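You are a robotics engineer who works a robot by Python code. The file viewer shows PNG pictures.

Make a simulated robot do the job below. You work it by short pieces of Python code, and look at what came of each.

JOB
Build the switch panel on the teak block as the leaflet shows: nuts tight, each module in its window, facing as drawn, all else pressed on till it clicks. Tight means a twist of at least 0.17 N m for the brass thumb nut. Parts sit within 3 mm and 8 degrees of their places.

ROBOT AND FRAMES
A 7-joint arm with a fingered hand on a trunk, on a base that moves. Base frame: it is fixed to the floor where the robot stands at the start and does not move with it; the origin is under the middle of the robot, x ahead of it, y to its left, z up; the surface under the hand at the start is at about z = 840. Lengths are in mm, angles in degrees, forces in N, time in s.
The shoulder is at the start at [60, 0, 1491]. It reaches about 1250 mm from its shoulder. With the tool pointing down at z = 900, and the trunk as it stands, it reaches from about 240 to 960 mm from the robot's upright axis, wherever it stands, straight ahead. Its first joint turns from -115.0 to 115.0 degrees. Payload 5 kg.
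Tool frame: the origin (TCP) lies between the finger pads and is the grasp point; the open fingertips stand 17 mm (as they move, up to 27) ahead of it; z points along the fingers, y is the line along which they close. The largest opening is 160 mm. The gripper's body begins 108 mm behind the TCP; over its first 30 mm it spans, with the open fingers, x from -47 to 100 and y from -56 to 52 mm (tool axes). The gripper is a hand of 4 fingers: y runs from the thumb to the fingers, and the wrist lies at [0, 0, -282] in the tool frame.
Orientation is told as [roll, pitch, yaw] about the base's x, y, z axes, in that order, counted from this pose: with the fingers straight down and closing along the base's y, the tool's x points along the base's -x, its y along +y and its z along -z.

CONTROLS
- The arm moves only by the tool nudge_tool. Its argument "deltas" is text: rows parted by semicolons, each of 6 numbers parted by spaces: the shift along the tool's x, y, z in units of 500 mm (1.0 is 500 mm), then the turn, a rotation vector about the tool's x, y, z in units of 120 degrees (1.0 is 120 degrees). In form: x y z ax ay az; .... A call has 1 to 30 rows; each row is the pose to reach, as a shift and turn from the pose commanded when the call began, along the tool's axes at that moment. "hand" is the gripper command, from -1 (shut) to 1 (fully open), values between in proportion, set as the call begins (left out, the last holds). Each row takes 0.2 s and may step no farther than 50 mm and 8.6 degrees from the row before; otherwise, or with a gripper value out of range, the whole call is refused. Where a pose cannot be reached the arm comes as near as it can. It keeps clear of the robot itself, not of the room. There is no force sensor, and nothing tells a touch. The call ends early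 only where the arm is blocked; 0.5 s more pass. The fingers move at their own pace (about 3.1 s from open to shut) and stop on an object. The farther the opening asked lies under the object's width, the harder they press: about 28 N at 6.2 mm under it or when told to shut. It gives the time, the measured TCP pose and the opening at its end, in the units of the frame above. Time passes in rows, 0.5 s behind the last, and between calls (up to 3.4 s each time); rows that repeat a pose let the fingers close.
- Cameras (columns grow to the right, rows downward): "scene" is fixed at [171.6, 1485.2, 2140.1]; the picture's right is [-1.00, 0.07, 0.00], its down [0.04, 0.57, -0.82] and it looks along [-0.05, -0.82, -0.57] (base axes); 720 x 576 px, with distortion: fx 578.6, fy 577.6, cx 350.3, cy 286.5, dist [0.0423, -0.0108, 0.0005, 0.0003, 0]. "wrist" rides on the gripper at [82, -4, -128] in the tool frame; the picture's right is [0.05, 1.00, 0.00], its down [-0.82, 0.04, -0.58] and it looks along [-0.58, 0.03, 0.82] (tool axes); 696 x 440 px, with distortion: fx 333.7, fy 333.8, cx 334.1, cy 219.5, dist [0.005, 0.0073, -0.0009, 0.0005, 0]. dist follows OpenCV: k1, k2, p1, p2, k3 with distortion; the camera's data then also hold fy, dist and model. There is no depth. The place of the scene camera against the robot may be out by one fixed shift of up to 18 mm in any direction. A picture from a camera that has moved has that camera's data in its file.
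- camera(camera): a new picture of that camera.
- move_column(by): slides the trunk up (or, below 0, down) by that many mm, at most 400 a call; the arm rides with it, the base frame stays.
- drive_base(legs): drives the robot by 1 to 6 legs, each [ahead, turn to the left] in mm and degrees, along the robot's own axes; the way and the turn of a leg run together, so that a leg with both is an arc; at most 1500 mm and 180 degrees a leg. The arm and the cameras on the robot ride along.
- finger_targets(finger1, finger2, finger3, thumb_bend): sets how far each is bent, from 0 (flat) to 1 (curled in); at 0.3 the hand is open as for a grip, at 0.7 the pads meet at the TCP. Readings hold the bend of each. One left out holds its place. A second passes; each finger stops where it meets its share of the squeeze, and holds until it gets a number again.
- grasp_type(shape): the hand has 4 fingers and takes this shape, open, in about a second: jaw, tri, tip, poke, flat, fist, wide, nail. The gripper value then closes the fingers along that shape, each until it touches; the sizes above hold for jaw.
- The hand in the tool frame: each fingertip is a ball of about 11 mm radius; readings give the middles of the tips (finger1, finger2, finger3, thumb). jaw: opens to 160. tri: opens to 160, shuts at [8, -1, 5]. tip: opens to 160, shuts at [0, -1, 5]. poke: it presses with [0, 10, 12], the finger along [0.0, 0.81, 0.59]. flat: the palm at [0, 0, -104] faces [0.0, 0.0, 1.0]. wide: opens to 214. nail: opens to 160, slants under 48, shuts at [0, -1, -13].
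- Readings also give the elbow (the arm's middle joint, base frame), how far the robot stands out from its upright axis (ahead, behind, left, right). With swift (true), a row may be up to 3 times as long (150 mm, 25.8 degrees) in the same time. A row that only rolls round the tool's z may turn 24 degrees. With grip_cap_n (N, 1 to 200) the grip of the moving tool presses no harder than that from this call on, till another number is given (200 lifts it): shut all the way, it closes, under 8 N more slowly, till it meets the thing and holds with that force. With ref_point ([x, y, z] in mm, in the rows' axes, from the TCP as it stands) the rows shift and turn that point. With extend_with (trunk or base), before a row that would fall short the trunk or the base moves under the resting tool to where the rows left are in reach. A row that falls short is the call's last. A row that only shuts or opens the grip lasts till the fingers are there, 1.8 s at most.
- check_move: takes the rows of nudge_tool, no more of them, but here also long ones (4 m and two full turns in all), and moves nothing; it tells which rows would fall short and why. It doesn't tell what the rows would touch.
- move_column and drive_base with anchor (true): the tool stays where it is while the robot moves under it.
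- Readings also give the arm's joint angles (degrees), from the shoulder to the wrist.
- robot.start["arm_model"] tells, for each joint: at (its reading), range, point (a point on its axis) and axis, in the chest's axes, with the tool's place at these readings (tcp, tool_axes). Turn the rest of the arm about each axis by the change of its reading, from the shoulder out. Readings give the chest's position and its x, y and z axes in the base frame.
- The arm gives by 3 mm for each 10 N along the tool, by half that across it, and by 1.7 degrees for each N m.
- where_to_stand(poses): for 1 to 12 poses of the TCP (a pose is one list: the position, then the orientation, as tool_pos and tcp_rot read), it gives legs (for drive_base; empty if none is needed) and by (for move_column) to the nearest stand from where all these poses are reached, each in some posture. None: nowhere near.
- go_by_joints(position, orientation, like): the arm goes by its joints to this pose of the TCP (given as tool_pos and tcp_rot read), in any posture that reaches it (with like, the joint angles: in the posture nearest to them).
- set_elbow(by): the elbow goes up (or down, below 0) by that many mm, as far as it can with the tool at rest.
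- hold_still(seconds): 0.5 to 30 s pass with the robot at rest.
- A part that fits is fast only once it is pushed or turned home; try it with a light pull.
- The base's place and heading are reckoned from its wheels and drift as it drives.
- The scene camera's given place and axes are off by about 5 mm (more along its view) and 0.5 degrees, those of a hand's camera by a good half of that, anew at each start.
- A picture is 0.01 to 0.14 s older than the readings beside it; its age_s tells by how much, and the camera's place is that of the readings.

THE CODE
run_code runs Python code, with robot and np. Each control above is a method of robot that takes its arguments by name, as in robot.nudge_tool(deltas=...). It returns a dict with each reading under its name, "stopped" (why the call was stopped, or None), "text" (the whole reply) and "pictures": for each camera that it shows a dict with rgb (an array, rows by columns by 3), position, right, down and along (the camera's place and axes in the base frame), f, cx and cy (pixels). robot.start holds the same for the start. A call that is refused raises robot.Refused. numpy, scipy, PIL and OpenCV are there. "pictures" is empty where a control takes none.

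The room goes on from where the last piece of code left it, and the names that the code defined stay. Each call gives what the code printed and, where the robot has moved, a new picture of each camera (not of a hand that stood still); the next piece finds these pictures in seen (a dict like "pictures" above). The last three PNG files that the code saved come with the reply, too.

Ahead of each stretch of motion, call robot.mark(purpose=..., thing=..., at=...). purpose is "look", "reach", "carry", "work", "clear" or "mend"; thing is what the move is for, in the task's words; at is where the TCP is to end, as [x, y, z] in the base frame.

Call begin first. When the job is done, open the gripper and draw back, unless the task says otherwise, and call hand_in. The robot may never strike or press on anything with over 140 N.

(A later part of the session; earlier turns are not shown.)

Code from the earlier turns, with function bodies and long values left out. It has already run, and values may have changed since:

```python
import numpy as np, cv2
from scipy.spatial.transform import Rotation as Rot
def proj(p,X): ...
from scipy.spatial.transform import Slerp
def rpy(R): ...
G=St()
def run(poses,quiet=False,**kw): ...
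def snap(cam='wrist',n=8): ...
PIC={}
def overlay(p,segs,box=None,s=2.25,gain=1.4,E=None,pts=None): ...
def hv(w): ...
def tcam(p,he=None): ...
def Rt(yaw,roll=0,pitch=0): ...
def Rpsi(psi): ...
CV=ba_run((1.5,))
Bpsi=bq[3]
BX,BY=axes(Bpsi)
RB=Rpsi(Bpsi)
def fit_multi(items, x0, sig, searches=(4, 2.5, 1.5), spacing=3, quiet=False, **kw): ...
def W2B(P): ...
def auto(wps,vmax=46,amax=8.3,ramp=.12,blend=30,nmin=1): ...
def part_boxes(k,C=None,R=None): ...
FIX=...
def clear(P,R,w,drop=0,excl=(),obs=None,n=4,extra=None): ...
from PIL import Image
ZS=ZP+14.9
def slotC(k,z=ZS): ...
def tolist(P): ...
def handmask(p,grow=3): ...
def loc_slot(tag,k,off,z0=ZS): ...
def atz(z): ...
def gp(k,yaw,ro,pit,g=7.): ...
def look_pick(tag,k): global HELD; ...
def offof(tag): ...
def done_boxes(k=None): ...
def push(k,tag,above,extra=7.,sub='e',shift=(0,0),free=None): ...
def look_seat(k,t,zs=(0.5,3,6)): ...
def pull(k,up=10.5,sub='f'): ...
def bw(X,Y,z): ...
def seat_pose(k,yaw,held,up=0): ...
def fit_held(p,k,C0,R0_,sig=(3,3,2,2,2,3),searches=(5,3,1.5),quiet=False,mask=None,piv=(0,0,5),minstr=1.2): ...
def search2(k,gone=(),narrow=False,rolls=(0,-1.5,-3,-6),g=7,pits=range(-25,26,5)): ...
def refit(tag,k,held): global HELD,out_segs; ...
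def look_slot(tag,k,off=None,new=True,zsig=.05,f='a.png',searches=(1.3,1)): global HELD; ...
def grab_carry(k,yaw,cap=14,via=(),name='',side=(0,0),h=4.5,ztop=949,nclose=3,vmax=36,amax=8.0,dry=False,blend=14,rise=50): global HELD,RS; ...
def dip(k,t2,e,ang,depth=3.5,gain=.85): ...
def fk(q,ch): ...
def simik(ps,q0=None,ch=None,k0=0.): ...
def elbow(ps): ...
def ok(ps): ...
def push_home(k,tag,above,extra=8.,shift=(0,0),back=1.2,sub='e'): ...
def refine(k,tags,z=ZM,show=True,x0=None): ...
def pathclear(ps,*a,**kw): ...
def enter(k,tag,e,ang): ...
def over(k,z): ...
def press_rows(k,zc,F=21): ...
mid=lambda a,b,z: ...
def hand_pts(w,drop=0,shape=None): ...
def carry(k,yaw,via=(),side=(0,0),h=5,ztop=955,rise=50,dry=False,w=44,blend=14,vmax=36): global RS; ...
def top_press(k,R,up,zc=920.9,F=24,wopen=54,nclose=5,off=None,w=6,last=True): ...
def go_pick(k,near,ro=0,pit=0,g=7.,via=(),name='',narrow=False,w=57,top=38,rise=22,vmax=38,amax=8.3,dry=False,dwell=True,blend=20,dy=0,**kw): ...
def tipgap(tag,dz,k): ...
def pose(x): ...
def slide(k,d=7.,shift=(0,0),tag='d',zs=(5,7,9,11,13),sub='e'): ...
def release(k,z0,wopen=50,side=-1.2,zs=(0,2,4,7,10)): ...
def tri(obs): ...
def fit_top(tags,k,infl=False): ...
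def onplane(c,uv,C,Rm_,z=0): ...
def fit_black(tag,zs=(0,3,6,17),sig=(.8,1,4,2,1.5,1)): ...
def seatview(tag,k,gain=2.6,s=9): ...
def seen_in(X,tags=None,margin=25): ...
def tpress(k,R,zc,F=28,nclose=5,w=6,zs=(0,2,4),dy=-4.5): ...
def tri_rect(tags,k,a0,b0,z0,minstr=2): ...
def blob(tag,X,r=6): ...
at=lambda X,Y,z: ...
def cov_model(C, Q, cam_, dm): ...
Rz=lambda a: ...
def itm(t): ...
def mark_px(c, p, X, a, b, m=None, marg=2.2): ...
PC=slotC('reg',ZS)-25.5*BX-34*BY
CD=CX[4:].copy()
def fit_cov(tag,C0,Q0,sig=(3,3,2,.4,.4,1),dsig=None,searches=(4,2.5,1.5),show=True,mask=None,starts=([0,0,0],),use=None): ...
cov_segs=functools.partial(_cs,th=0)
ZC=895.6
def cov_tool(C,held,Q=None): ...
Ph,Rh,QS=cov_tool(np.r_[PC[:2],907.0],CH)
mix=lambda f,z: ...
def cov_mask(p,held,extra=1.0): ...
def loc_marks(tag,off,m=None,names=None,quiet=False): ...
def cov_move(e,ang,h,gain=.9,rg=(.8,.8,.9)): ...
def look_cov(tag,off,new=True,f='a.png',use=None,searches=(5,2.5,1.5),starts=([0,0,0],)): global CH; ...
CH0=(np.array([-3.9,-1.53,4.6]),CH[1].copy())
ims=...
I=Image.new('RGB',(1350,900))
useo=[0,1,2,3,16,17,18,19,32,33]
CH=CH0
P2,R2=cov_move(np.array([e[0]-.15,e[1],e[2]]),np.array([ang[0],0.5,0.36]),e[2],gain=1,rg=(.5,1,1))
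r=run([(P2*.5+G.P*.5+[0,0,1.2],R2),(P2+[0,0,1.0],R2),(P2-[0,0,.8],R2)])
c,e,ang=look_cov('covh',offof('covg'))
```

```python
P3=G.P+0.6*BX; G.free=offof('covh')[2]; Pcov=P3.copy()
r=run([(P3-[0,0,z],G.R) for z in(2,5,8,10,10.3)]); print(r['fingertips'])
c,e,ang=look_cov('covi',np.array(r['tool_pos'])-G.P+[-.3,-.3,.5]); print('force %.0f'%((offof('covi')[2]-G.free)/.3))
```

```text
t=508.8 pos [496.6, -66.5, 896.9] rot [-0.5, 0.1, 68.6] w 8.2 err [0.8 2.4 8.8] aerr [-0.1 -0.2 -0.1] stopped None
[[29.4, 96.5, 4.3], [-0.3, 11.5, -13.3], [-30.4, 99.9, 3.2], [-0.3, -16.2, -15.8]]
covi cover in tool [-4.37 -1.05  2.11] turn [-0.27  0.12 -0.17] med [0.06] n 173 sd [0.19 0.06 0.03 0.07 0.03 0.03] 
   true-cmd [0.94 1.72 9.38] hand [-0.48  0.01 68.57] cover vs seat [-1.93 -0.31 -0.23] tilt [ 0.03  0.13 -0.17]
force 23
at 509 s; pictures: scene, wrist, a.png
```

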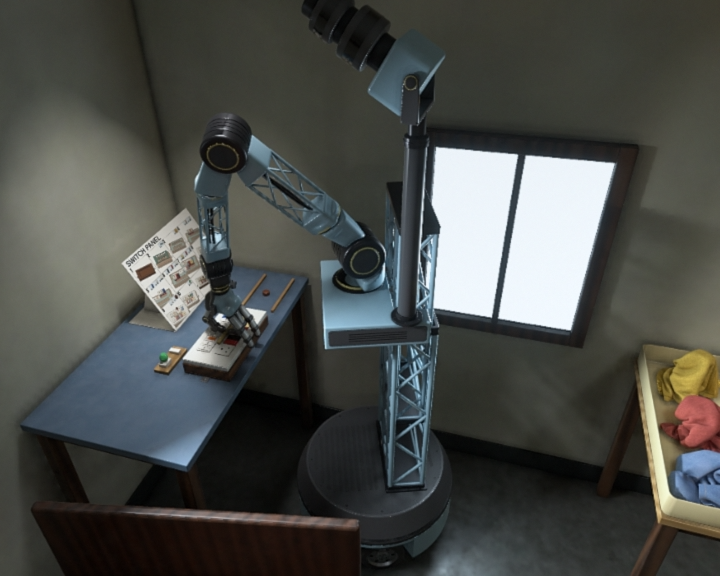

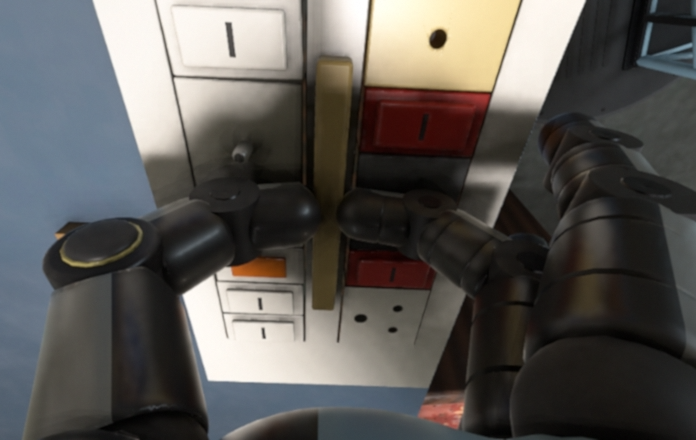

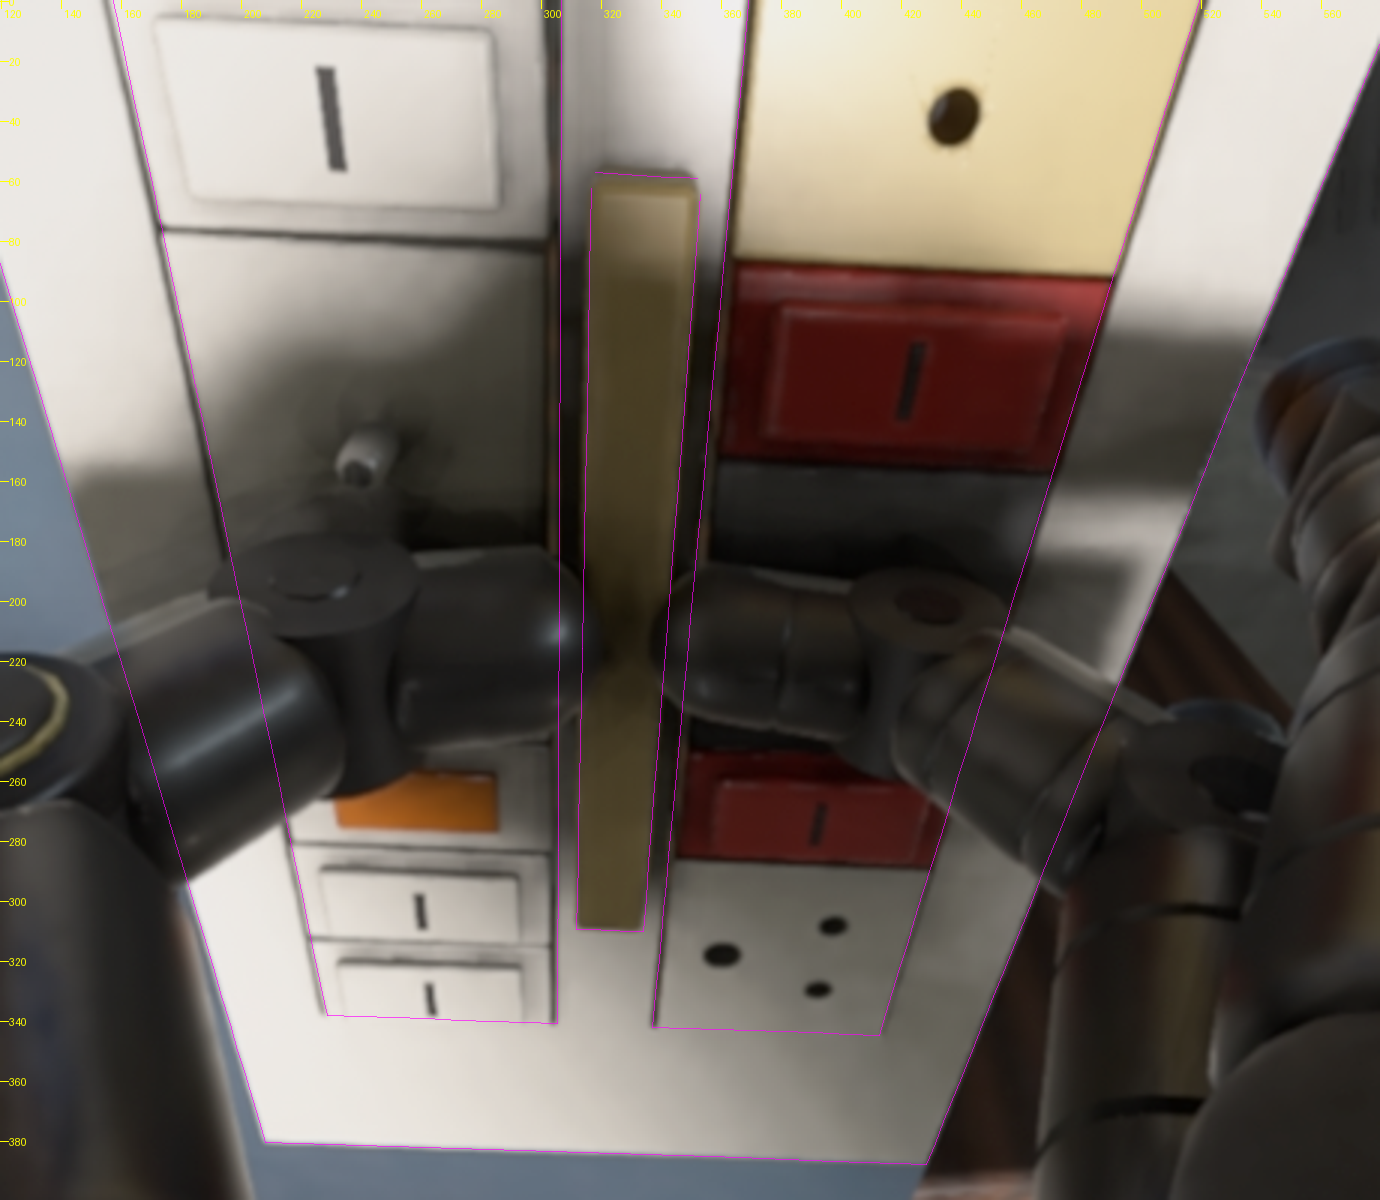

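```python
r=run([(Pcov+[0,0,z],G.R) for z in(-5,-1,1.5,2.8)]); print(r['fingertips'])
c,e,ang=look_cov('covj',np.array(r['tool_pos'])-G.P+[-.3,-.3,.5],starts=([0,0,0],[0,-.4,2],[0,-.4,4])); print('force %.0f'%((offof('covj')[2]-G.free)/.3))
```

```text
t=510.1 pos [496.0, -65.5, 902.4] rot [-0.2, 0.2, 68.9] w 3.8 err [0.2 3.4 1.2] aerr [-0.1  0.1  0.2] stopped None
[[30.1, 95.2, 4.3], [0.1, 10.9, -12.4], [-30.4, 99.9, 3.2], [0.5, -17.0, -13.9]]
covj cover in tool [-4.88 -1.98  7.42] turn [ 0.38 -0.08  0.04] med [0.09] n 175 sd [0.19 0.06 0.04 0.07 0.03 0.03] 
   true-cmd [-0.    1.84  1.42] hand [-0.11  0.1  68.66] cover vs seat [-2.19 -0.31 -0.41] tilt [ 0.05  0.12 -0.12]
force -4
at 510 s; pictures: scene, wrist, a.png
```

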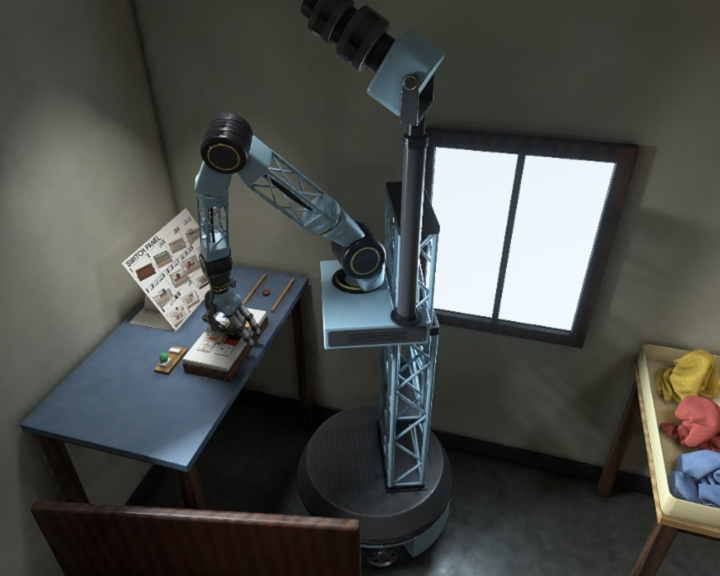

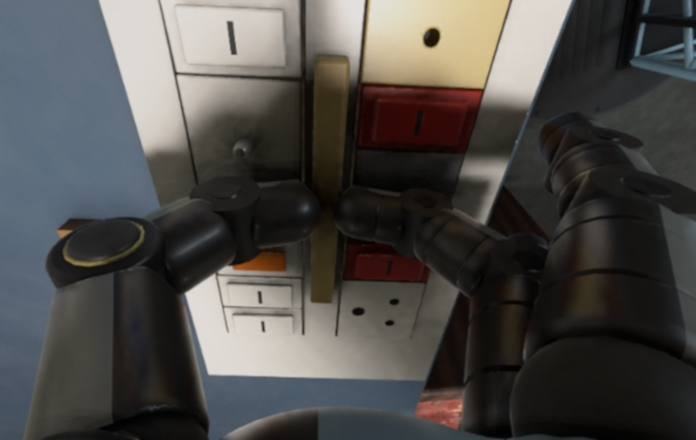

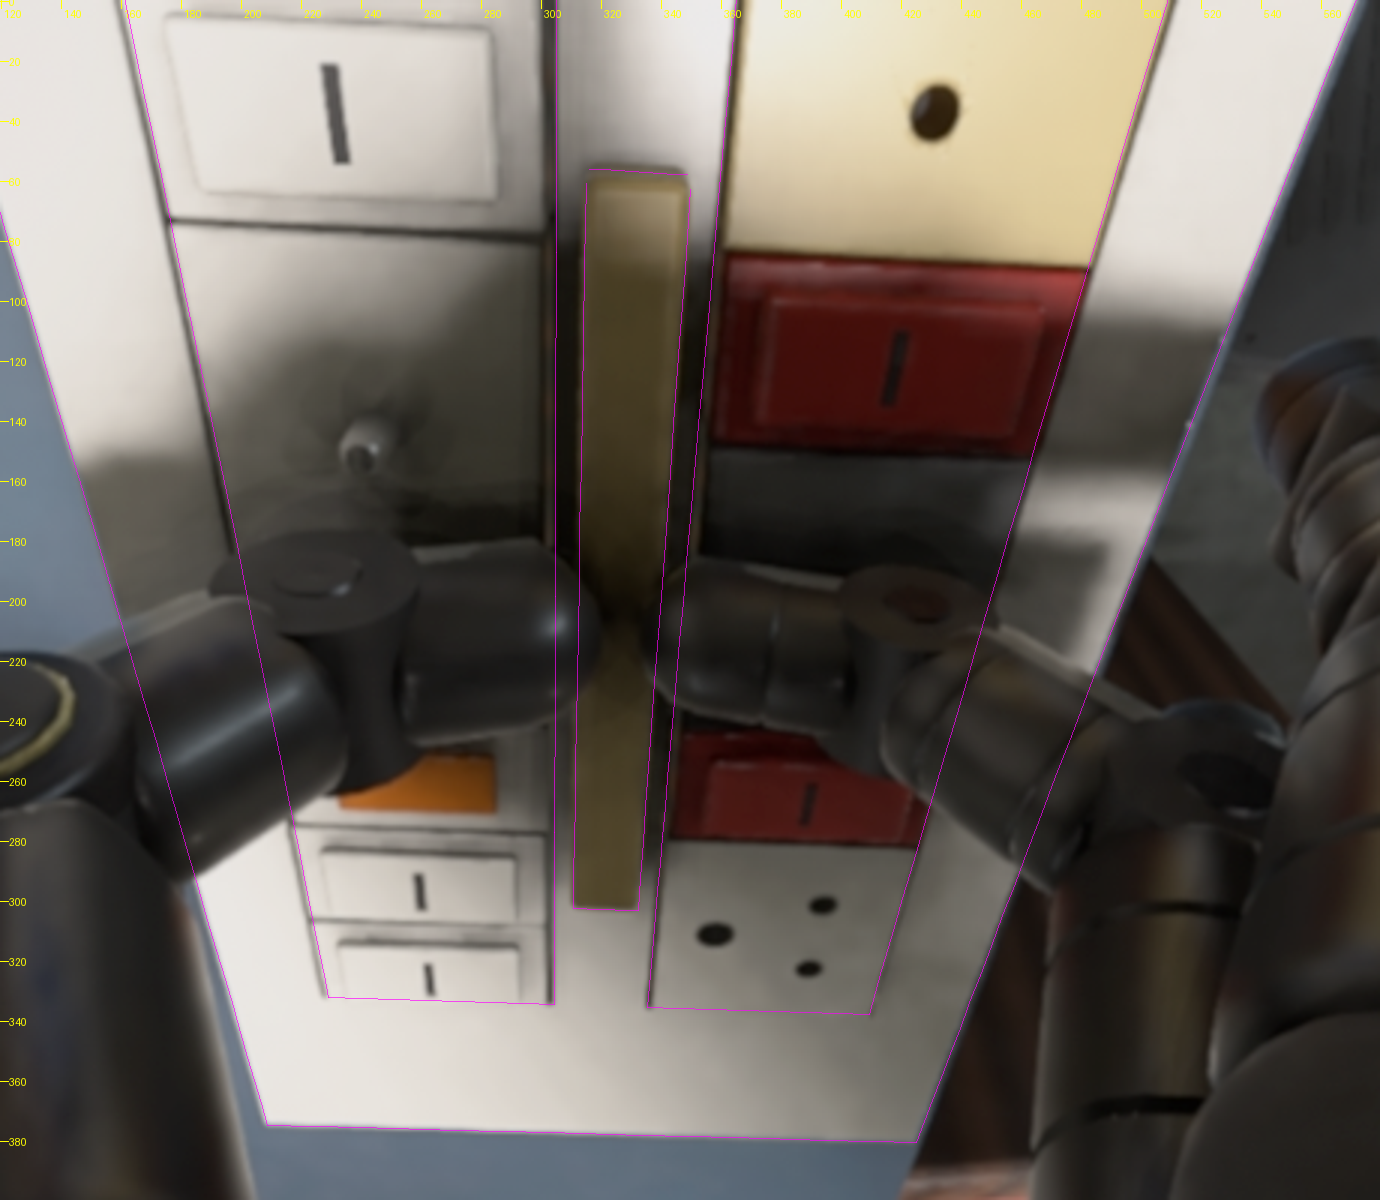

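```python
print(FIX['board'],FIX['fuse'],FIX['lamp'],FIX['knob'],FIX['battens'])
vf=seen_in(bw(-91,150,862)); print(sorted(vf,key=lambda v:v[1])[:30])
vl=seen_in(bw(-150,150,870)); print(sorted(vl,key=lambda v:v[1])[:30])
vk=seen_in(bw(312,2,850)); print(sorted(vk,key=lambda v:v[1])[:20])
def tile(items,half=(70,50),s=5,cols=2,gain=1.0):
    ims=[]
    for t,X in items:
        u=np.ravel(proj(CV[t],np.array(X))); ims.append(overlay(CV[t],[],(u[0]-half[0],u[1]-half[1],u[0]+half[0],u[1]+half[1]),s,gain))
    w,h=max(i.width for i in ims),max(i.height for i in ims); I=Image.new('RGB',(w*cols,h*int(np.ceil(len(ims)/cols))))
    for i,im in enumerate(ims): I.paste(im,(w*(i%cols),h*(i//cols)))
    return I
tile([('greya',bw(-115,150,865)),('blacku',bw(-115,150,865)),('pin3v',bw(-115,150,865)),('pin3w',bw(-115,150,865))],half=(85,65),s=4).save('a.png')
```

```text
[(array([681.21,  -5.99, 846.3 ]), array([[-0.36,  0.93,  0.  ],
       [-0.93, -0.36,  0.  ],
       [ 0.  ,  0.  ,  1.  ]]), (60.0, 25.5, np.float64(6.904574114875857)))] [(array([670.8 , -33.06, 852.7 ]), array([[-0.36,  0.93,  0.  ],
       [-0.93, -0.36,  0.  ],
       [ 0.  ,  0.  ,  1.  ]]), (8.0, 17.5, np.float64(13.304574114875834)))] [(array([691.8 ,  21.54, 852.39]), array([[-0.36,  0.93,  0.  ],
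       [-0.93, -0.36,  0.  ],
       [ 0.  ,  0.  ,  1.  ]]), (17.5, 14.5, np.float64(13.0))), (array([692.65,  21.54, 869.5 ]), array([[-0.36,  0.93,  0.  ],
       [-0.93, -0.36,  0.  ],
       [ 0.  ,  0.  ,  1.  ]]), (13.7, 13.7, 30))] [(array([ 388.5 , -356.27,  846.89]), array([[-0.36,  0.93,  0.  ],
       [-0.93, -0.36,  0.  ],
       [ 0.  ,  0.  ,  1.  ]]), (14.0, 14.0, np.float64(7.5)))] [(array([ 432.72, -379.17,  844.39]), array([[-0.36,  0.93,  0.  ],
       [-0.93, -0.36,  0.  ],
       [ 0.  ,  0.  ,  1.  ]]), (112.5, 6.5, np.float64(5.0))), (array([ 332.39, -340.59,  844.39]), array([[-0.36,  0.93,  0.  ],
       [-0.93, -0.36,  0.  ],
       [ 0.  ,  0.  ,  1.  ]]), (112.5, 6.0, np.float64(5.0)))]
[('L8b', 204, [52, 51]), ('orangee', 205, [590, 62]), ('L4b', 207, [50, 128]), ('L10b', 207, [58, 49]), ('orangef', 207, [586, 61]), ('L24b', 210, [66, 68]), ('greya', 212, [408, 250]), ('L2b', 213, [67, 121]), ('L3b', 213, [62, 123]), ('L18b', 216, [73, 110]), ('w1f', 217, [112, 151]), ('w1j', 217, [114, 151]), ('w1k', 218, [116, 151]), ('oranged', 219, [568, 56]), ('L14b', 220, [578, 136]), ('L20b', 221, [572, 148]), ('L19b', 222, [573, 145]), ('w1e', 222, [118, 148]), ('orangec', 223, [563, 51]), ('w1d', 225, [119, 145]), ('fr', 225, [542, 106]), ('L1b', 226, [89, 110]), ('w1c', 227, [119, 144]), ('orangeb', 227, [562, 47]), ('L13b', 228, [566, 129]), ('w2e', 228, [133, 192]), ('w1h', 230, [132, 140]), ('w1i', 230, [132, 140]), ('w2f', 230, [134, 192]), ('M1', 232, [206, 61])]
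[('M2', 179, [225, 107]), ('L20b', 192, [594, 28]), ('L19b', 194, [595, 25]), ('L23b', 195, [61, 28]), ('L27b', 195, [63, 25]), ('L17b', 199, [60, 52]), ('L12b', 211, [68, 137]), ('L28b', 212, [76, 131]), ('C1', 217, [347, 122]), ('L8b', 217, [81, 180]), ('L10b', 220, [85, 176]), ('L24b', 224, [97, 187]), ('L29b', 226, [94, 122]), ('N14', 236, [217, 162]), ('greya', 249, [368, 307]), ('N0', 252, [233, 193]), ('B2', 265, [222, 154]), ('B3', 266, [223, 153]), ('P1', 269, [588, 37]), ('pin3f', 282, [25, 261]), ('pin3g', 282, [26, 262]), ('pin3e', 283, [28, 258]), ('pin3d', 290, [39, 247]), ('pin3t', 292, [55, 240]), ('pin3c', 293, [45, 242]), ('pin3r', 294, [40, 242]), ('pin3b', 298, [57, 231]), ('pin3v', 307, [45, 142]), ('pin3w', 334, [140, 184]), ('B1', 414, [257, 335])]
[('red2a', 175, [439, 116]), ('blackh', 238, [511, 126]), ('right2', 275, [448, 46]), ('R16', 299, [381, 318]), ('R17', 315, [234, 330]), ('R20', 318, [403, 333]), ('R18', 320, [232, 326]), ('R19', 321, [317, 342]), ('rege', 407, [285, 397]), ('regd', 416, [288, 383]), ('regc', 417, [287, 378]), ('regb', 426, [292, 363]), ('w3e', 460, [296, 344]), ('w3f', 460, [297, 342]), ('w3d', 467, [299, 330]), ('w3b', 468, [299, 323]), ('w3c', 469, [298, 327]), ('red1b', 479, [346, 400])]
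at 510 s; pictures: a.png
```

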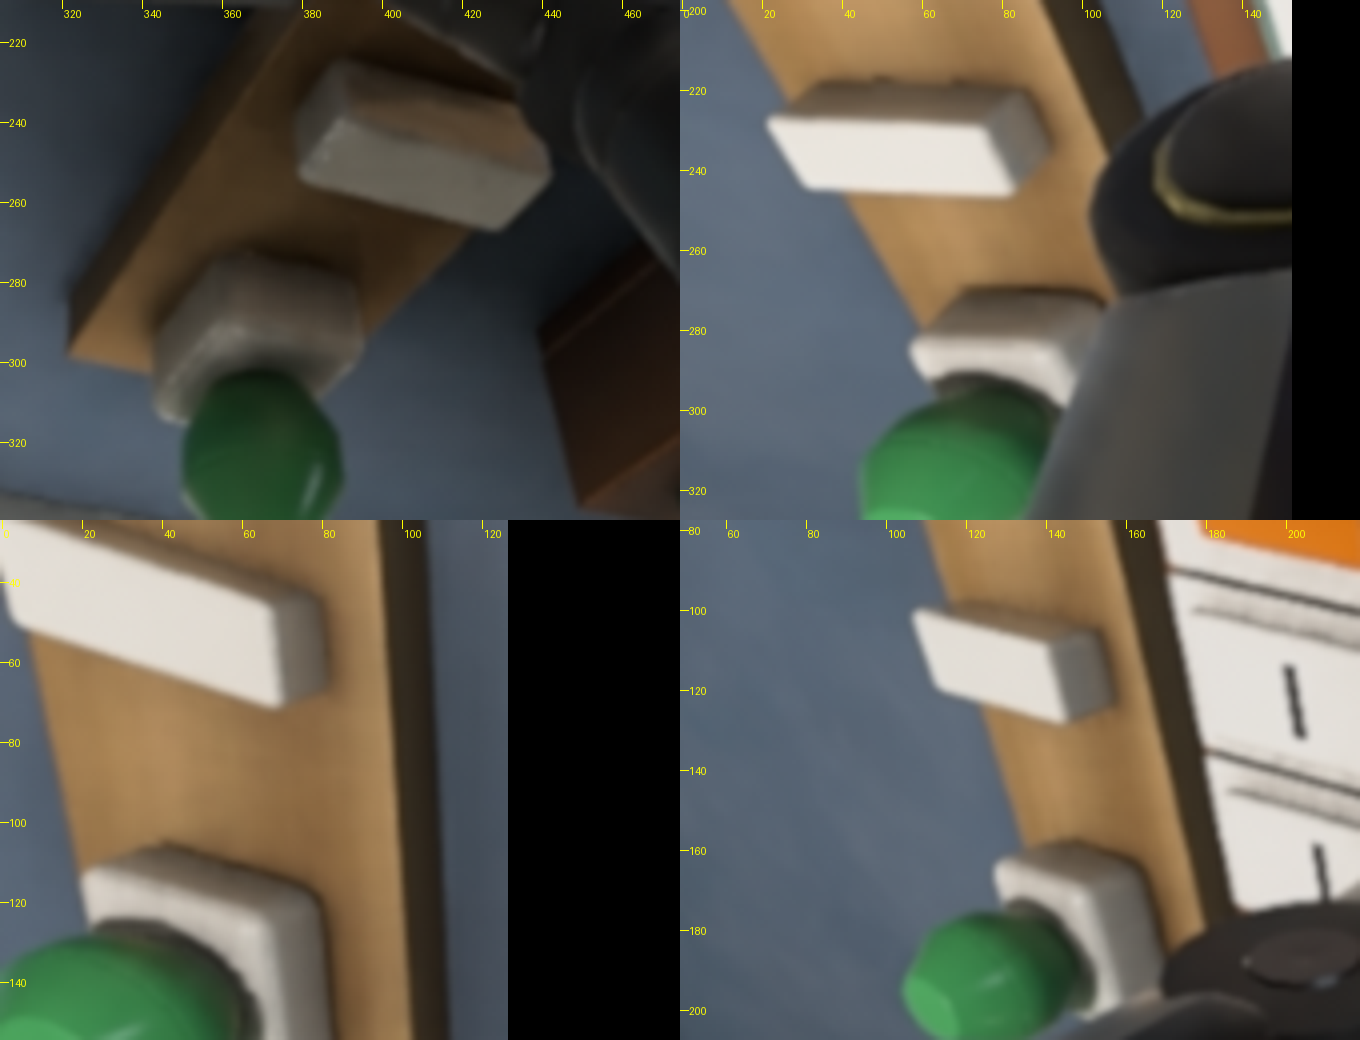

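```python
I=Image.new('RGB',(1392,880))
for i,t in enumerate(('W0','L1','L2','w4a')): I.paste(Image.fromarray(PIC[t]['rgb']),(696*(i%2),440*(i//2)))
I.save('a.png')
import os; print(sorted(os.listdir('.')))
```

```text
['.link', '.mark', '.new', '.shown', 'a.png', 'b.png', 'black.png', 'c.png', 'grey.png', 'now.json', 'pics', 'printed.txt', 'red1.png', 'red2.png', 'reg.png', 's.png', 'w.png', 'yellow.png']
at 510 s; pictures: a.png
```

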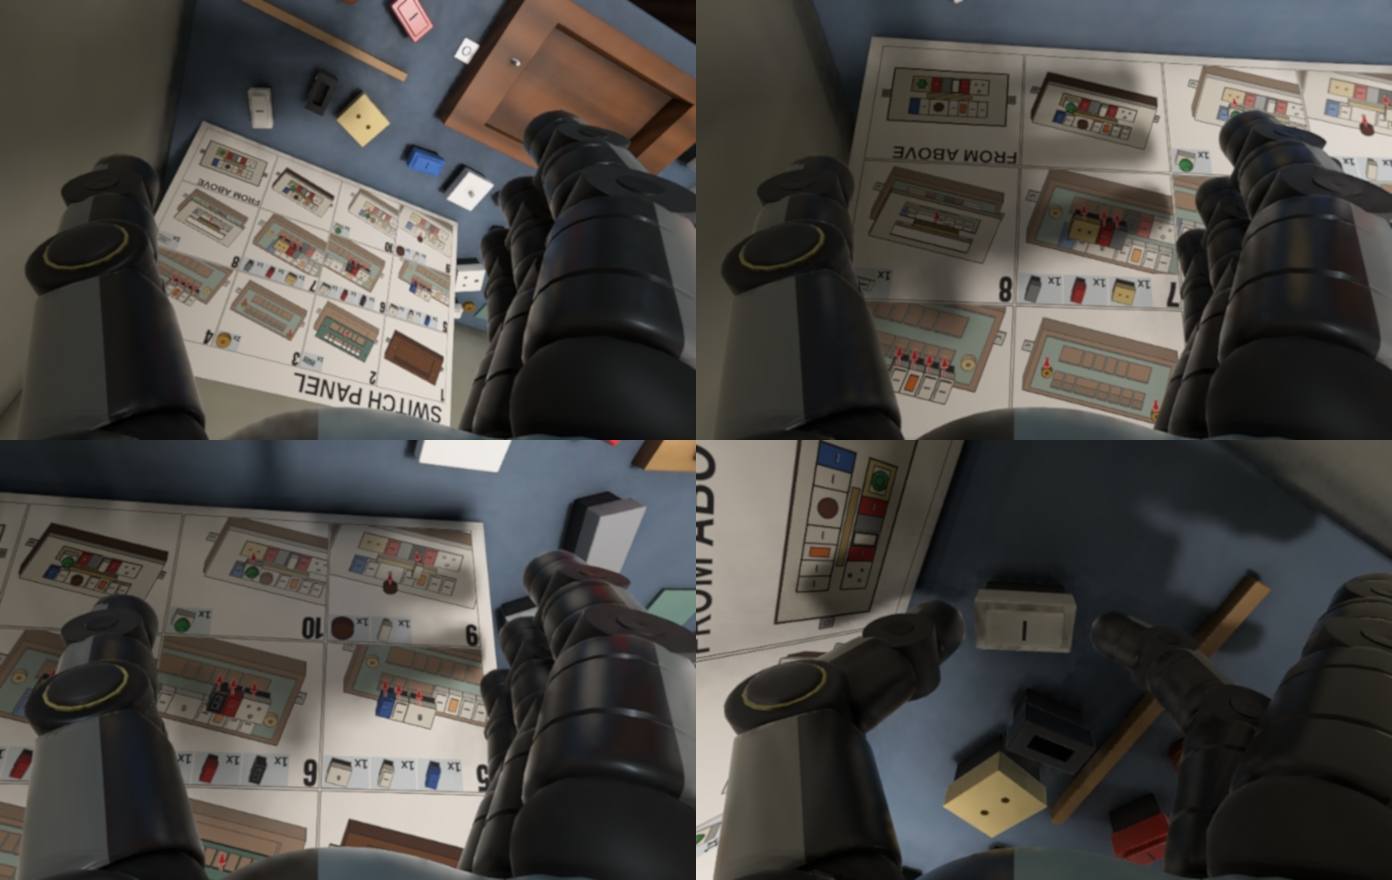

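```python
def cr(t,box,s,rot=180,gain=1.4):
    a=np.clip(PIC[t].get('rgbf',PIC[t]['rgb'])[box[1]:box[3],box[0]:box[2]]*gain,0,255).astype(np.uint8)
    return Image.fromarray(a).resize((a.shape[1]*s,a.shape[0]*s),Image.BICUBIC).rotate(rot,expand=True)
I=Image.new('RGB',(1400,1100)); I.paste(cr('L2',(160,70,490,210),4),(0,0)); I.paste(cr('w4a',(70,0,250,200),4,rot=-90+8,gain=2),(0,560)); I.save('a.png')
tile([('red2a',bw(312,2,850)),('blackh',bw(312,2,850)),('right2',bw(312,2,850)),('R16',bw(312,2,850))],half=(55,45),s=6,gain=1.8).save('b.png')
```

```text
at 510 s; pictures: a.png, b.png
```

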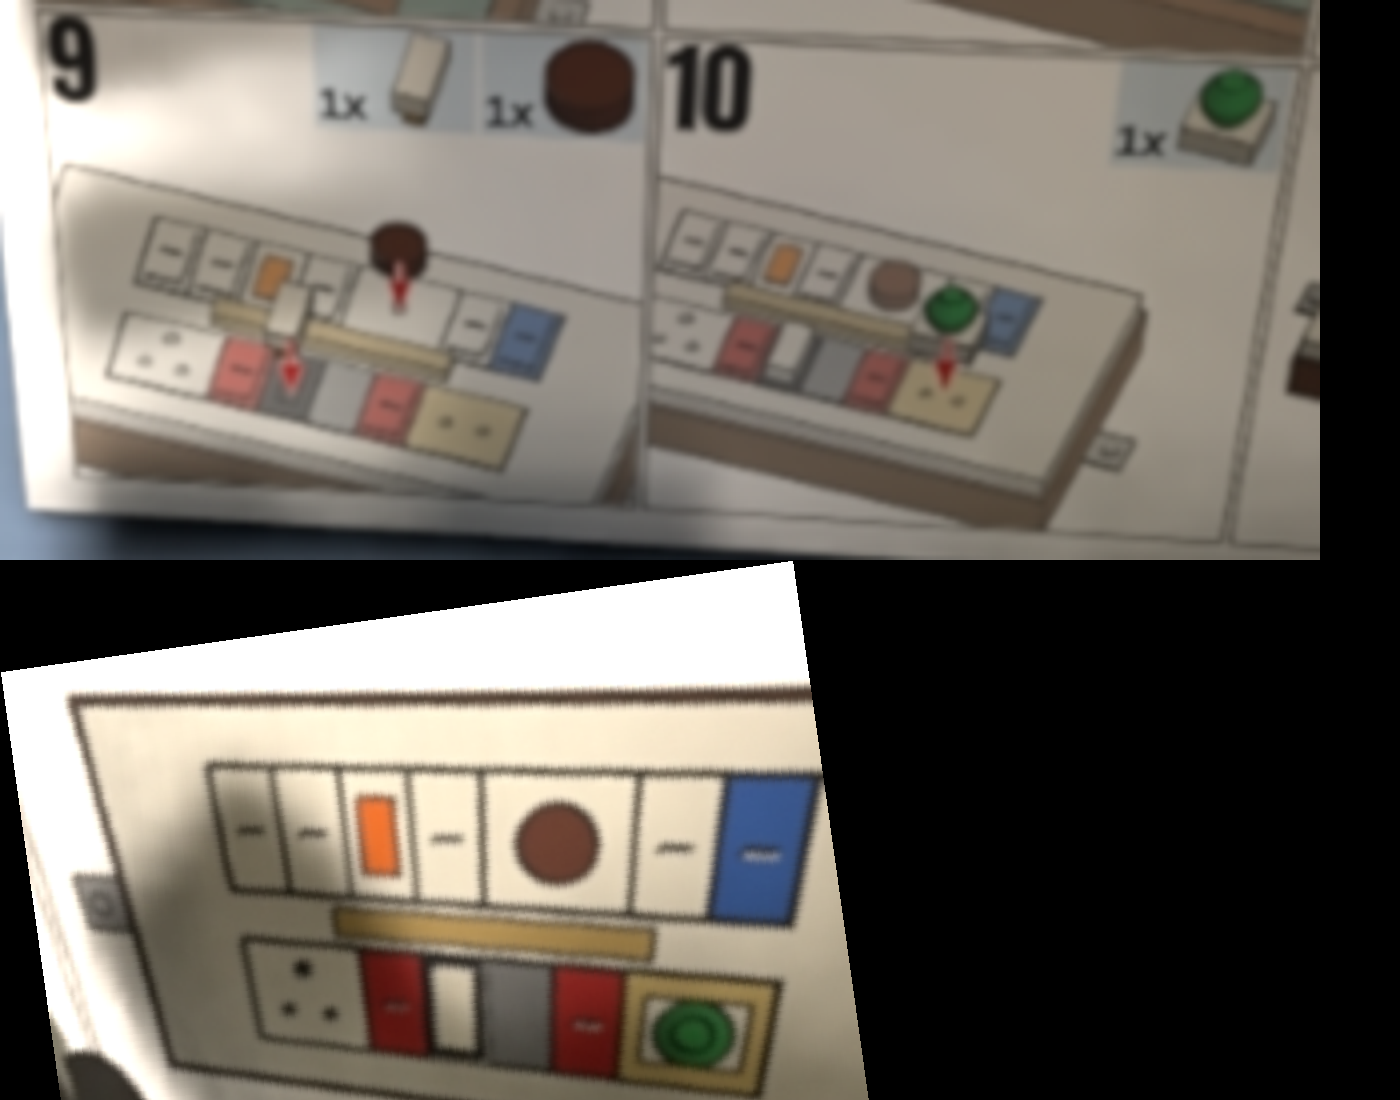

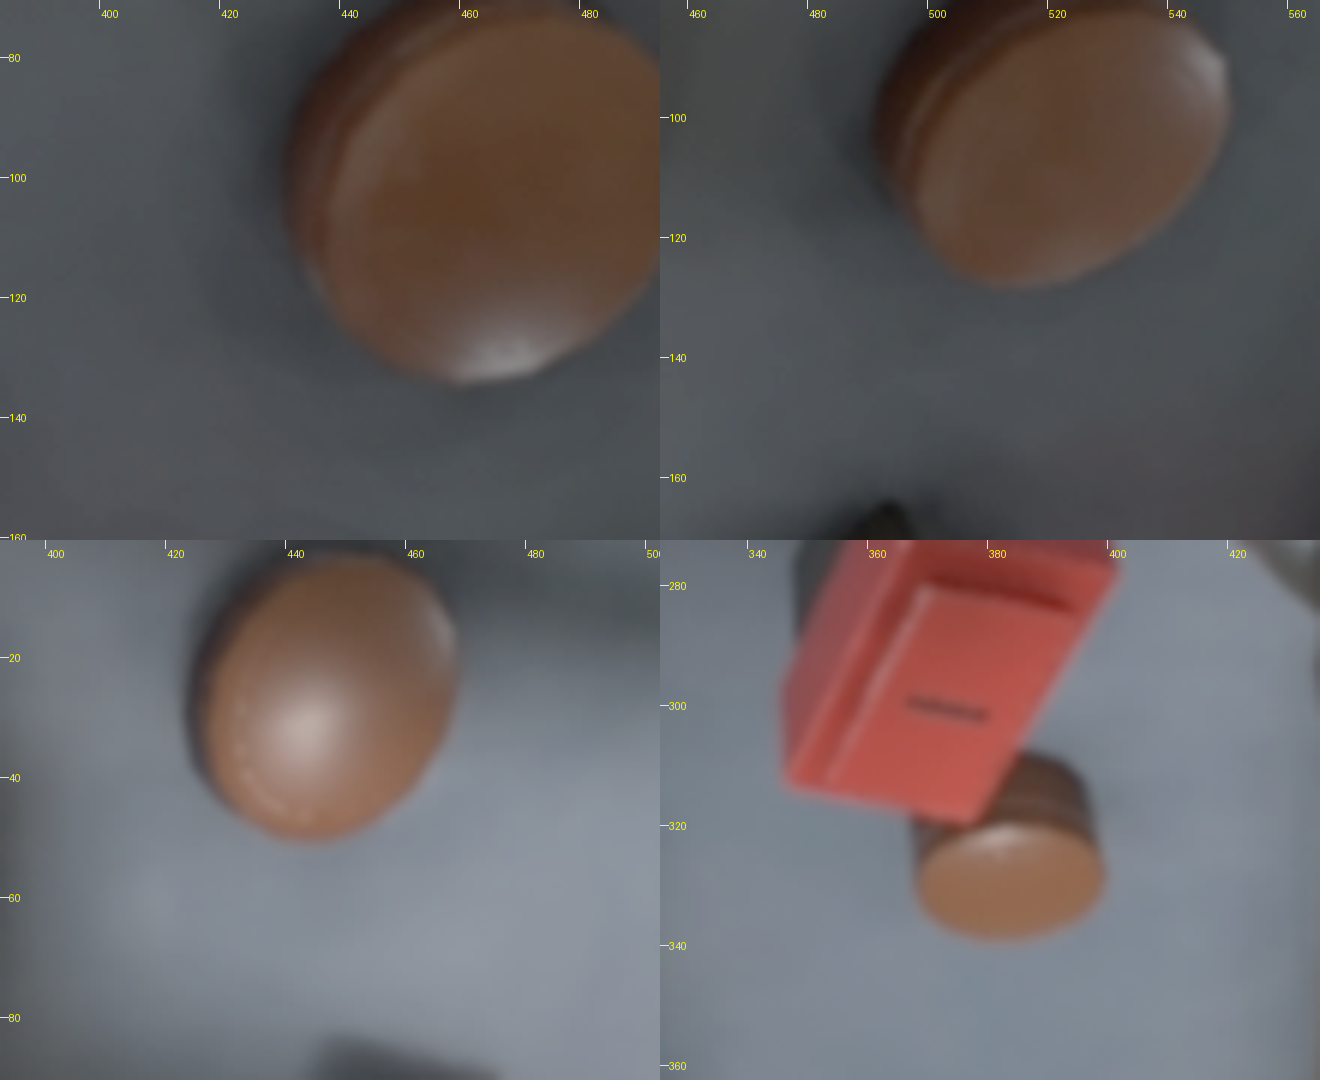

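```python
def box_segs(C,Q,dm,cam_,bottom=True,inner=True):
    # C: centre of top face; dm: full sizes x,y,z
    a,b,h=dm[0]/2,dm[1]/2,dm[2]; P=lambda x,y,z=0:C+Q@[x,y,z]; cl=Q.T@(np.array(cam_)-C)
    vx=np.sign(cl[0])*(abs(cl[0])>a); vy=np.sign(cl[1])*(abs(cl[1])>b); S=[]; W=[]
    for s in(-1,1):
        S+=[(P(s*a,-b),P(s*a,b)),(P(-a,s*b),P(a,s*b))]; W+=[inner or vx!=s,inner or vy!=s]
        S+=[(P(s*a,-b,-h),P(s*a,b,-h)),(P(-a,s*b,-h),P(a,s*b,-h))]; W+=[bottom and vx==s,bottom and vy==s]
    for sx in(-1,1):
        for sy in(-1,1): S.append((P(sx*a,sy*b),P(sx*a,sy*b,-h))); W.append(((vx==sx)!=(vy==sy)))
    return [s for s,w in zip(S,W) if w]
def show_items(items,x,U,half=(45,35),s=7,cols=2,gain=1.2):
    ims=[]
    for (c,m,f),E in zip(items,G.E):
        u=np.ravel(proj(c,U)); ims.append(overlay(c,f(x)[0],(u[0]-half[0],u[1]-half[1],u[0]+half[0],u[1]+half[1]),s,gain,E=E))
    ims=ims[:4]; w,h=max(i.width for i in ims),max(i.height for i in ims); I=Image.new('RGB',(w*cols,h*int(np.ceil(len(ims)/cols))))
    for i,im in enumerate(ims): I.paste(im,(w*(i%cols),h*(i//cols)))
    return I
def box_items(tags):
    out=[]
    for t in tags:
        c=CV[t]; out.append((c,handmask(PIC[t],3),lambda x,c=c,fx={}:(box_segs(x[:3],Rpsi(x[3]),x[4:7],c['position']),[])))
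    return out
it=box_items(['greya','blacku','fr','orangef','w1j','w2f','pin3w','blackb','blacke','oranged'])
xf=fit_multi(it,np.r_[bw(-91,150,866),Bpsi,15,35,13],(3,3,2,2,2,2,2),searches=(5,3,1.5),spacing=2); print(W2B(xf[:3]),xf[3]-Bpsi)
show_items(it,xf,xf[:3]-[0,0,5]).save('a.png')
```

```text
fit [671.19 -34.31 865.18 -20.82  15.56  35.36  12.16] n [93, 76, 137, 161, 143, 100, 78, 79, 76, 135] med [0.64, 0.34, 0.57, 0.3, 0.27, 0.23, 0.97, 0.31, 0.31, 0.37] sd [0.03 0.01 0.03 0.06 0.02 0.04 0.05]
[-89.98 150.31 865.18] 0.2147976256458648
at 510 s; pictures: a.png
```

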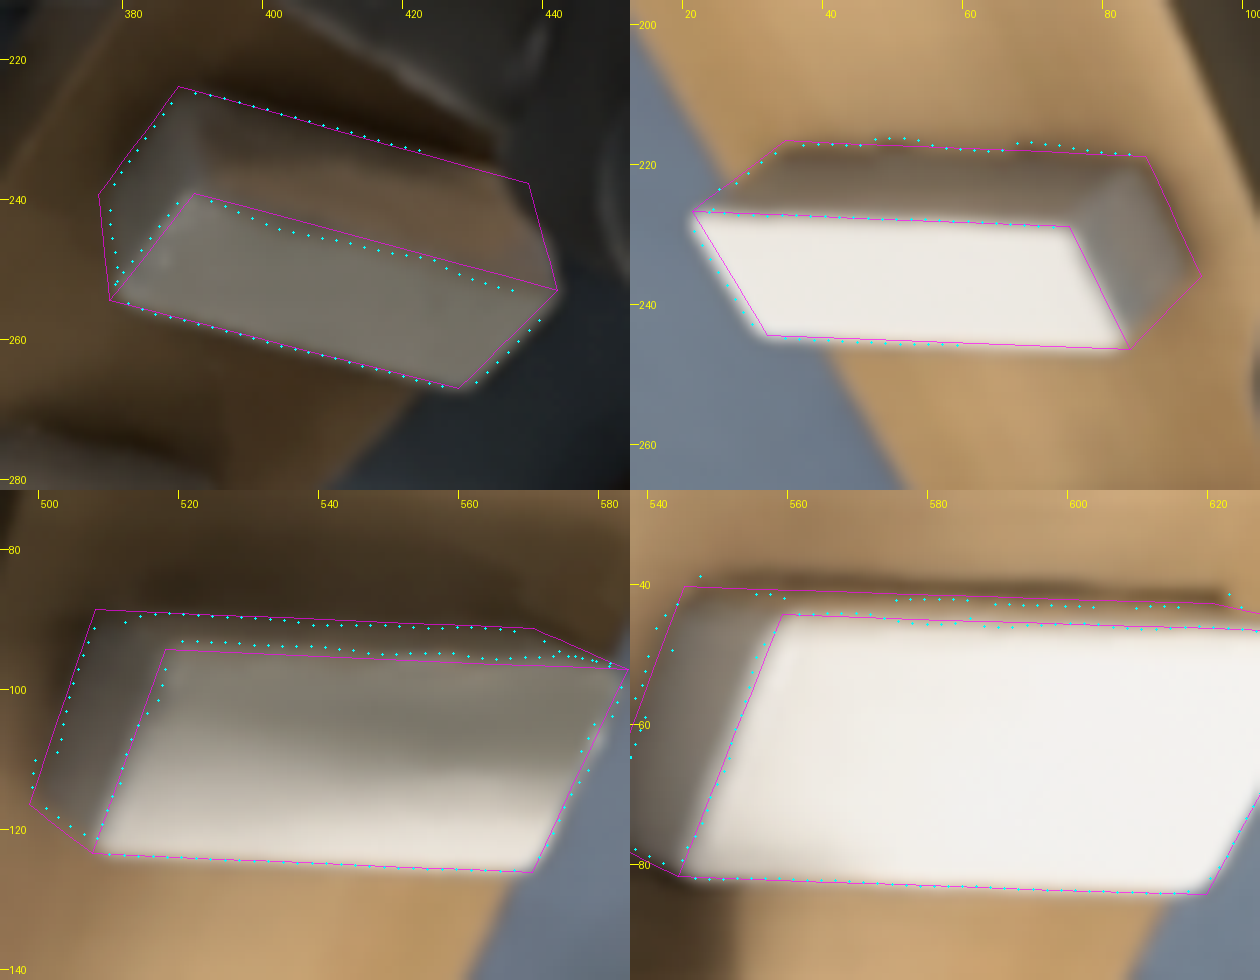

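```python
FU=xf.copy(); FU[4:7]=[15.3,35.1,12.1]
FIX['fuse']=[(FU[:3]-[0,0,6],Rpsi(FU[3]),(7.7,17.6,6))]
FIX['cover']=[(np.r_[PC[:2],ZC-8],RB,(152.5,79,8)),(np.r_[PC[:2],ZC+4.8],RB,(61,6,4.9))]
_pb=part_boxes
FIX['rockers']=[(slotC(n,ZS+2.4),RB,(8.9,17.6,1.9)) for n in('w1','w2','w3','w4','blue','red1','red2')]
Ps=G.P.copy(); Pr=Ps+[0,0,42]+6*BY
robot.mark(purpose='clear',thing='cover',at=tolist(Pr))
r=run([(Ps,G.R),(Ps+[0,0,5],G.R),(Ps+[0,0,20],G.R),(Ps+[0,0,36]+3*BY,G.R),(Pr,G.R)],hand=hv(24))
r=robot.grasp_type(shape='tip'); G.last=r; G.shape='tip'; print(r['fingertips'],r['gripper_width'],r['tool_pos'])
PIC['covk']=snap('wrist',24)
CH=(G.R.T@(np.r_[PC[:2],ZC]-1.5*BX-G.P-[0,1,2]),G.R.T@QS)
c,e,ang=look_cov('covk',np.array([0,1,2.]),new=False,starts=([0,0,0],[0,1.5,0],[0,-1.5,0]))
```

```text
t=512.6 pos [500.6, -69.3, 945.0] rot [-0.3, 0.1, 68.8] w 23.6 err [-0.8  1.8  1.8] aerr [-0.   0.   0.1] stopped None
[[29.7, 124.2, -14.0], [-0.5, 87.9, 7.5], [-30.9, 123.7, -14.6], [-0.4, -88.4, 6.2]] 159.7 [500.7, -69.1, 945.3]
covk cover in tool [-6.72  3.84 51.55] turn [ 0.18 -0.14  0.12] med [0.07] n 219 sd [0.17 0.05 0.04 0.08 0.04 0.02] 
   true-cmd [-1.    0.22  3.34] hand [-0.29  0.15 68.59] cover vs seat [-2.06 -0.22 -0.65] tilt [ 0.17  0.04 -0.27]
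at 513 s; pictures: scene, wrist, a.png
```

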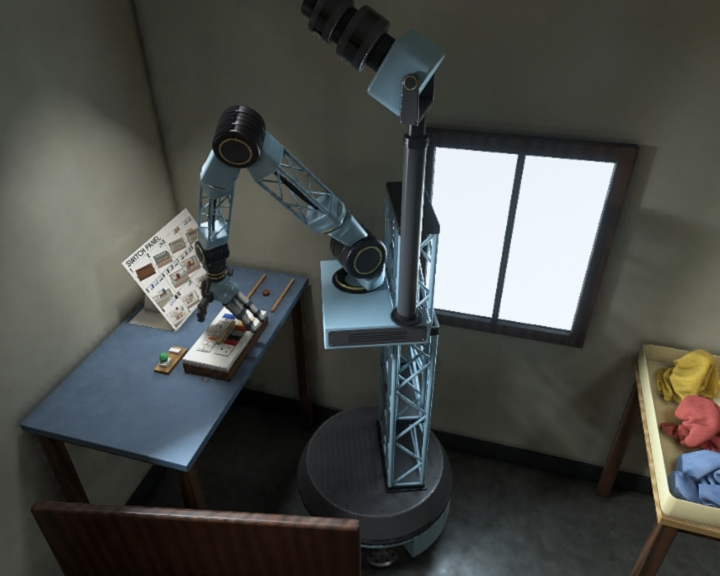

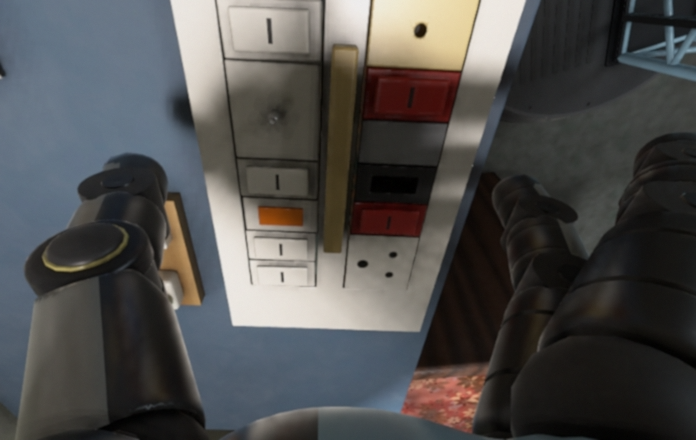

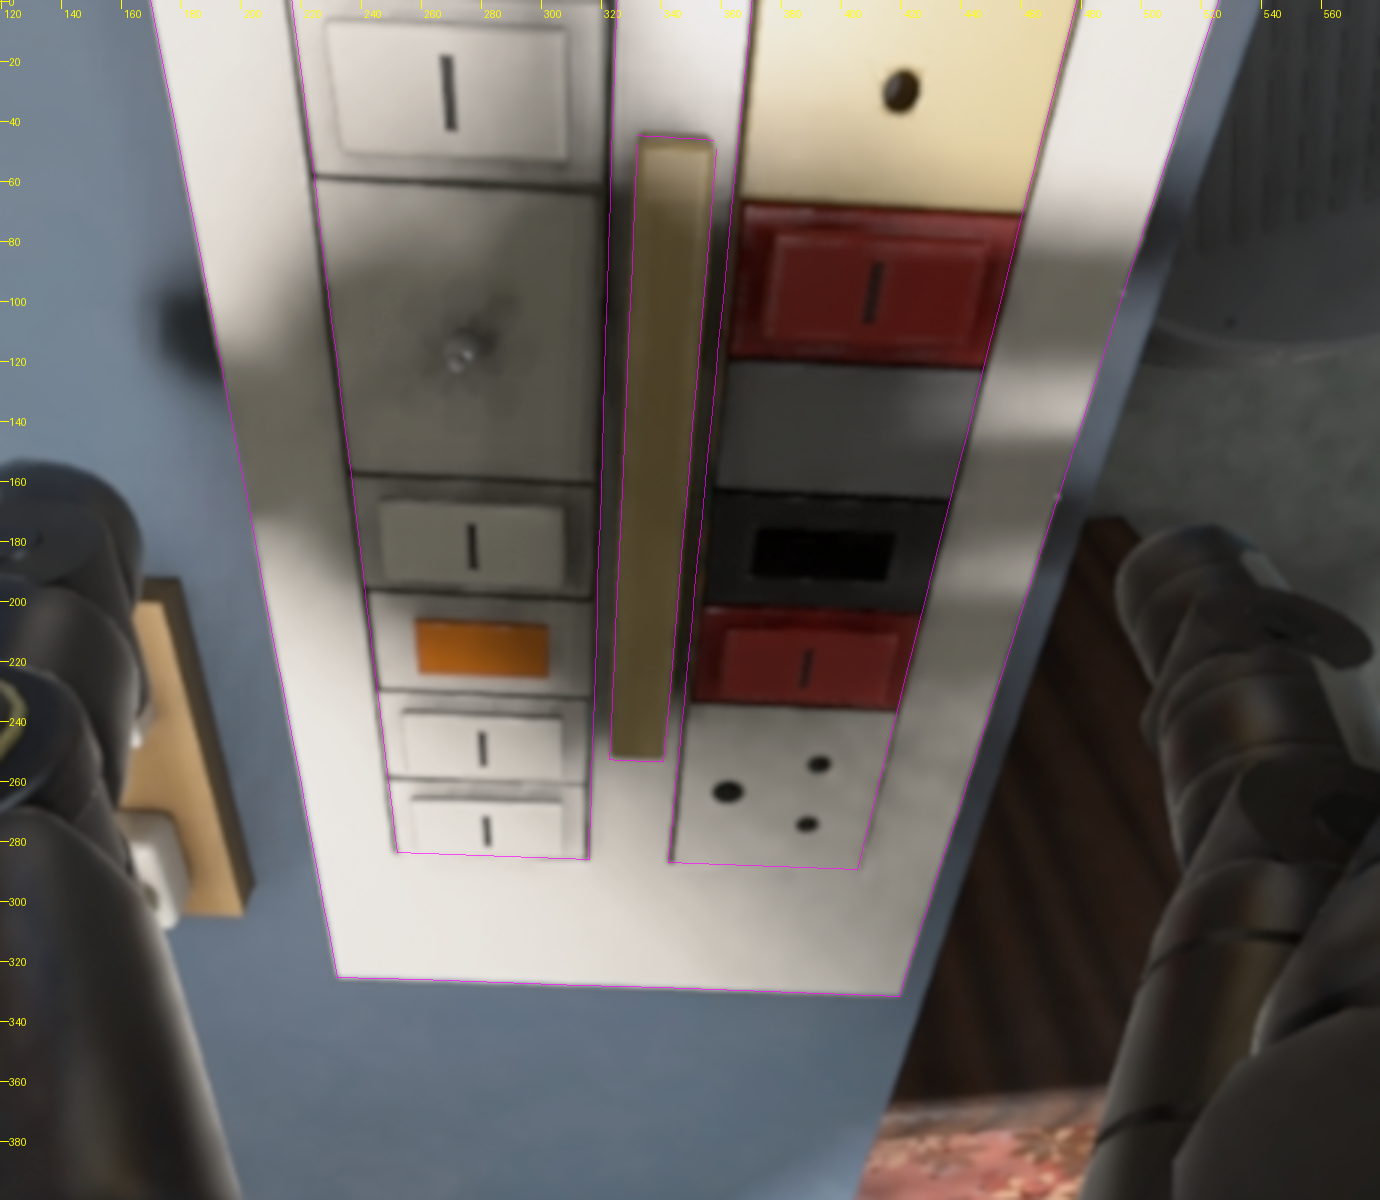

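```python
G.off=np.array([-1.0,-0.2,1.8])
Rg=Rt(FU[3]-90); g=9.0; Pg=FU[:3]+[0,0,g]-Rg@[0.3,-0.3,0]-G.off
Sl=Slerp([0,1],Rot.from_matrix([G.R,Rt(-201)])); Sl2=Slerp([0,1],Rot.from_matrix([Rt(-201),Rg]))
mix=lambda f,z:np.r_[(G.P+(Pg-G.P)*f)[:2],z]
Ph=Pg+[0,0,14]
ps=auto([(mix(.5,948),Rt(-201)),(mix(1,935),Sl2(.93).as_matrix()),(Ph+[0,0,14],Rg),(Ph,Rg)],blend=20,vmax=36,amax=8.4,ramp=.12)
print(len(ps),pathclear(ps[:10],130,n=4),pathclear(ps[10:],47,n=5),pathclear([(Pg,Rg)],47,n=6),pathclear([(Pg,Rg)],32,drop=18,n=6,excl=('fuse',)),ok(ps))
held=(Rg.T@(FU[:3]-Pg-G.off),Rg.T@Rpsi(FU[3]))
for up in(8,6,4,2):
    Cs=slotC('black',ZS+1+12.1+up); Rs=Rt(-111.03); print(up,clear(Cs-Rs@held[0],Rs,31,18,excl=('fuse',),n=4))
```

```text
('elbow X -92..3, end', array([  -1.,  -64., 1568.]), 'j7 24')
24 [(22.8, 'shaft', 'f2', 8), (24.7, 'cover', 'f2', 6), (27.3, 'rockers', 'f2', 4), (28.2, 'red2', 'f2', 3)] [(12.1, 'fuse', 'f2', 13), (13.9, 'cover', 'th', 13), (18.9, 'board', 'f2', 13), (19.0, 'block', 'th', 13), (30.3, 'leaflet', 'idle', 9)] [(5.4, 'fuse', 'f2', 0), (6.1, 'board', 'f2', 0), (8.5, 'cover', 'th', 0), (13.6, 'block', 'th', 0)] [(3.6, 'board', 'f2', 0), (12.1, 'cover', 'th', 0), (17.3, 'table', 'f2', 0), (18.4, 'block', 'th', 0)] True
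8 [(4.9, 'cover', 'f2'), (12.8, 'black', 'f2'), (14.9, 'orange', 'idle'), (14.9, 'reg', 'idle')]
6 [(2.9, 'cover', 'f2'), (10.8, 'black', 'f2'), (13.0, 'orange', 'idle'), (13.0, 'reg', 'idle')]
4 [(0.9, 'cover', 'f2'), (8.8, 'black', 'f2'), (11.1, 'orange', 'idle'), (11.1, 'reg', 'idle')]
2 [(-1.1, 'cover', 'f2'), (6.8, 'black', 'f2'), (9.2, 'orange', 'idle'), (9.2, 'reg', 'idle')]
at 513 s; pictures: scene, wrist
```

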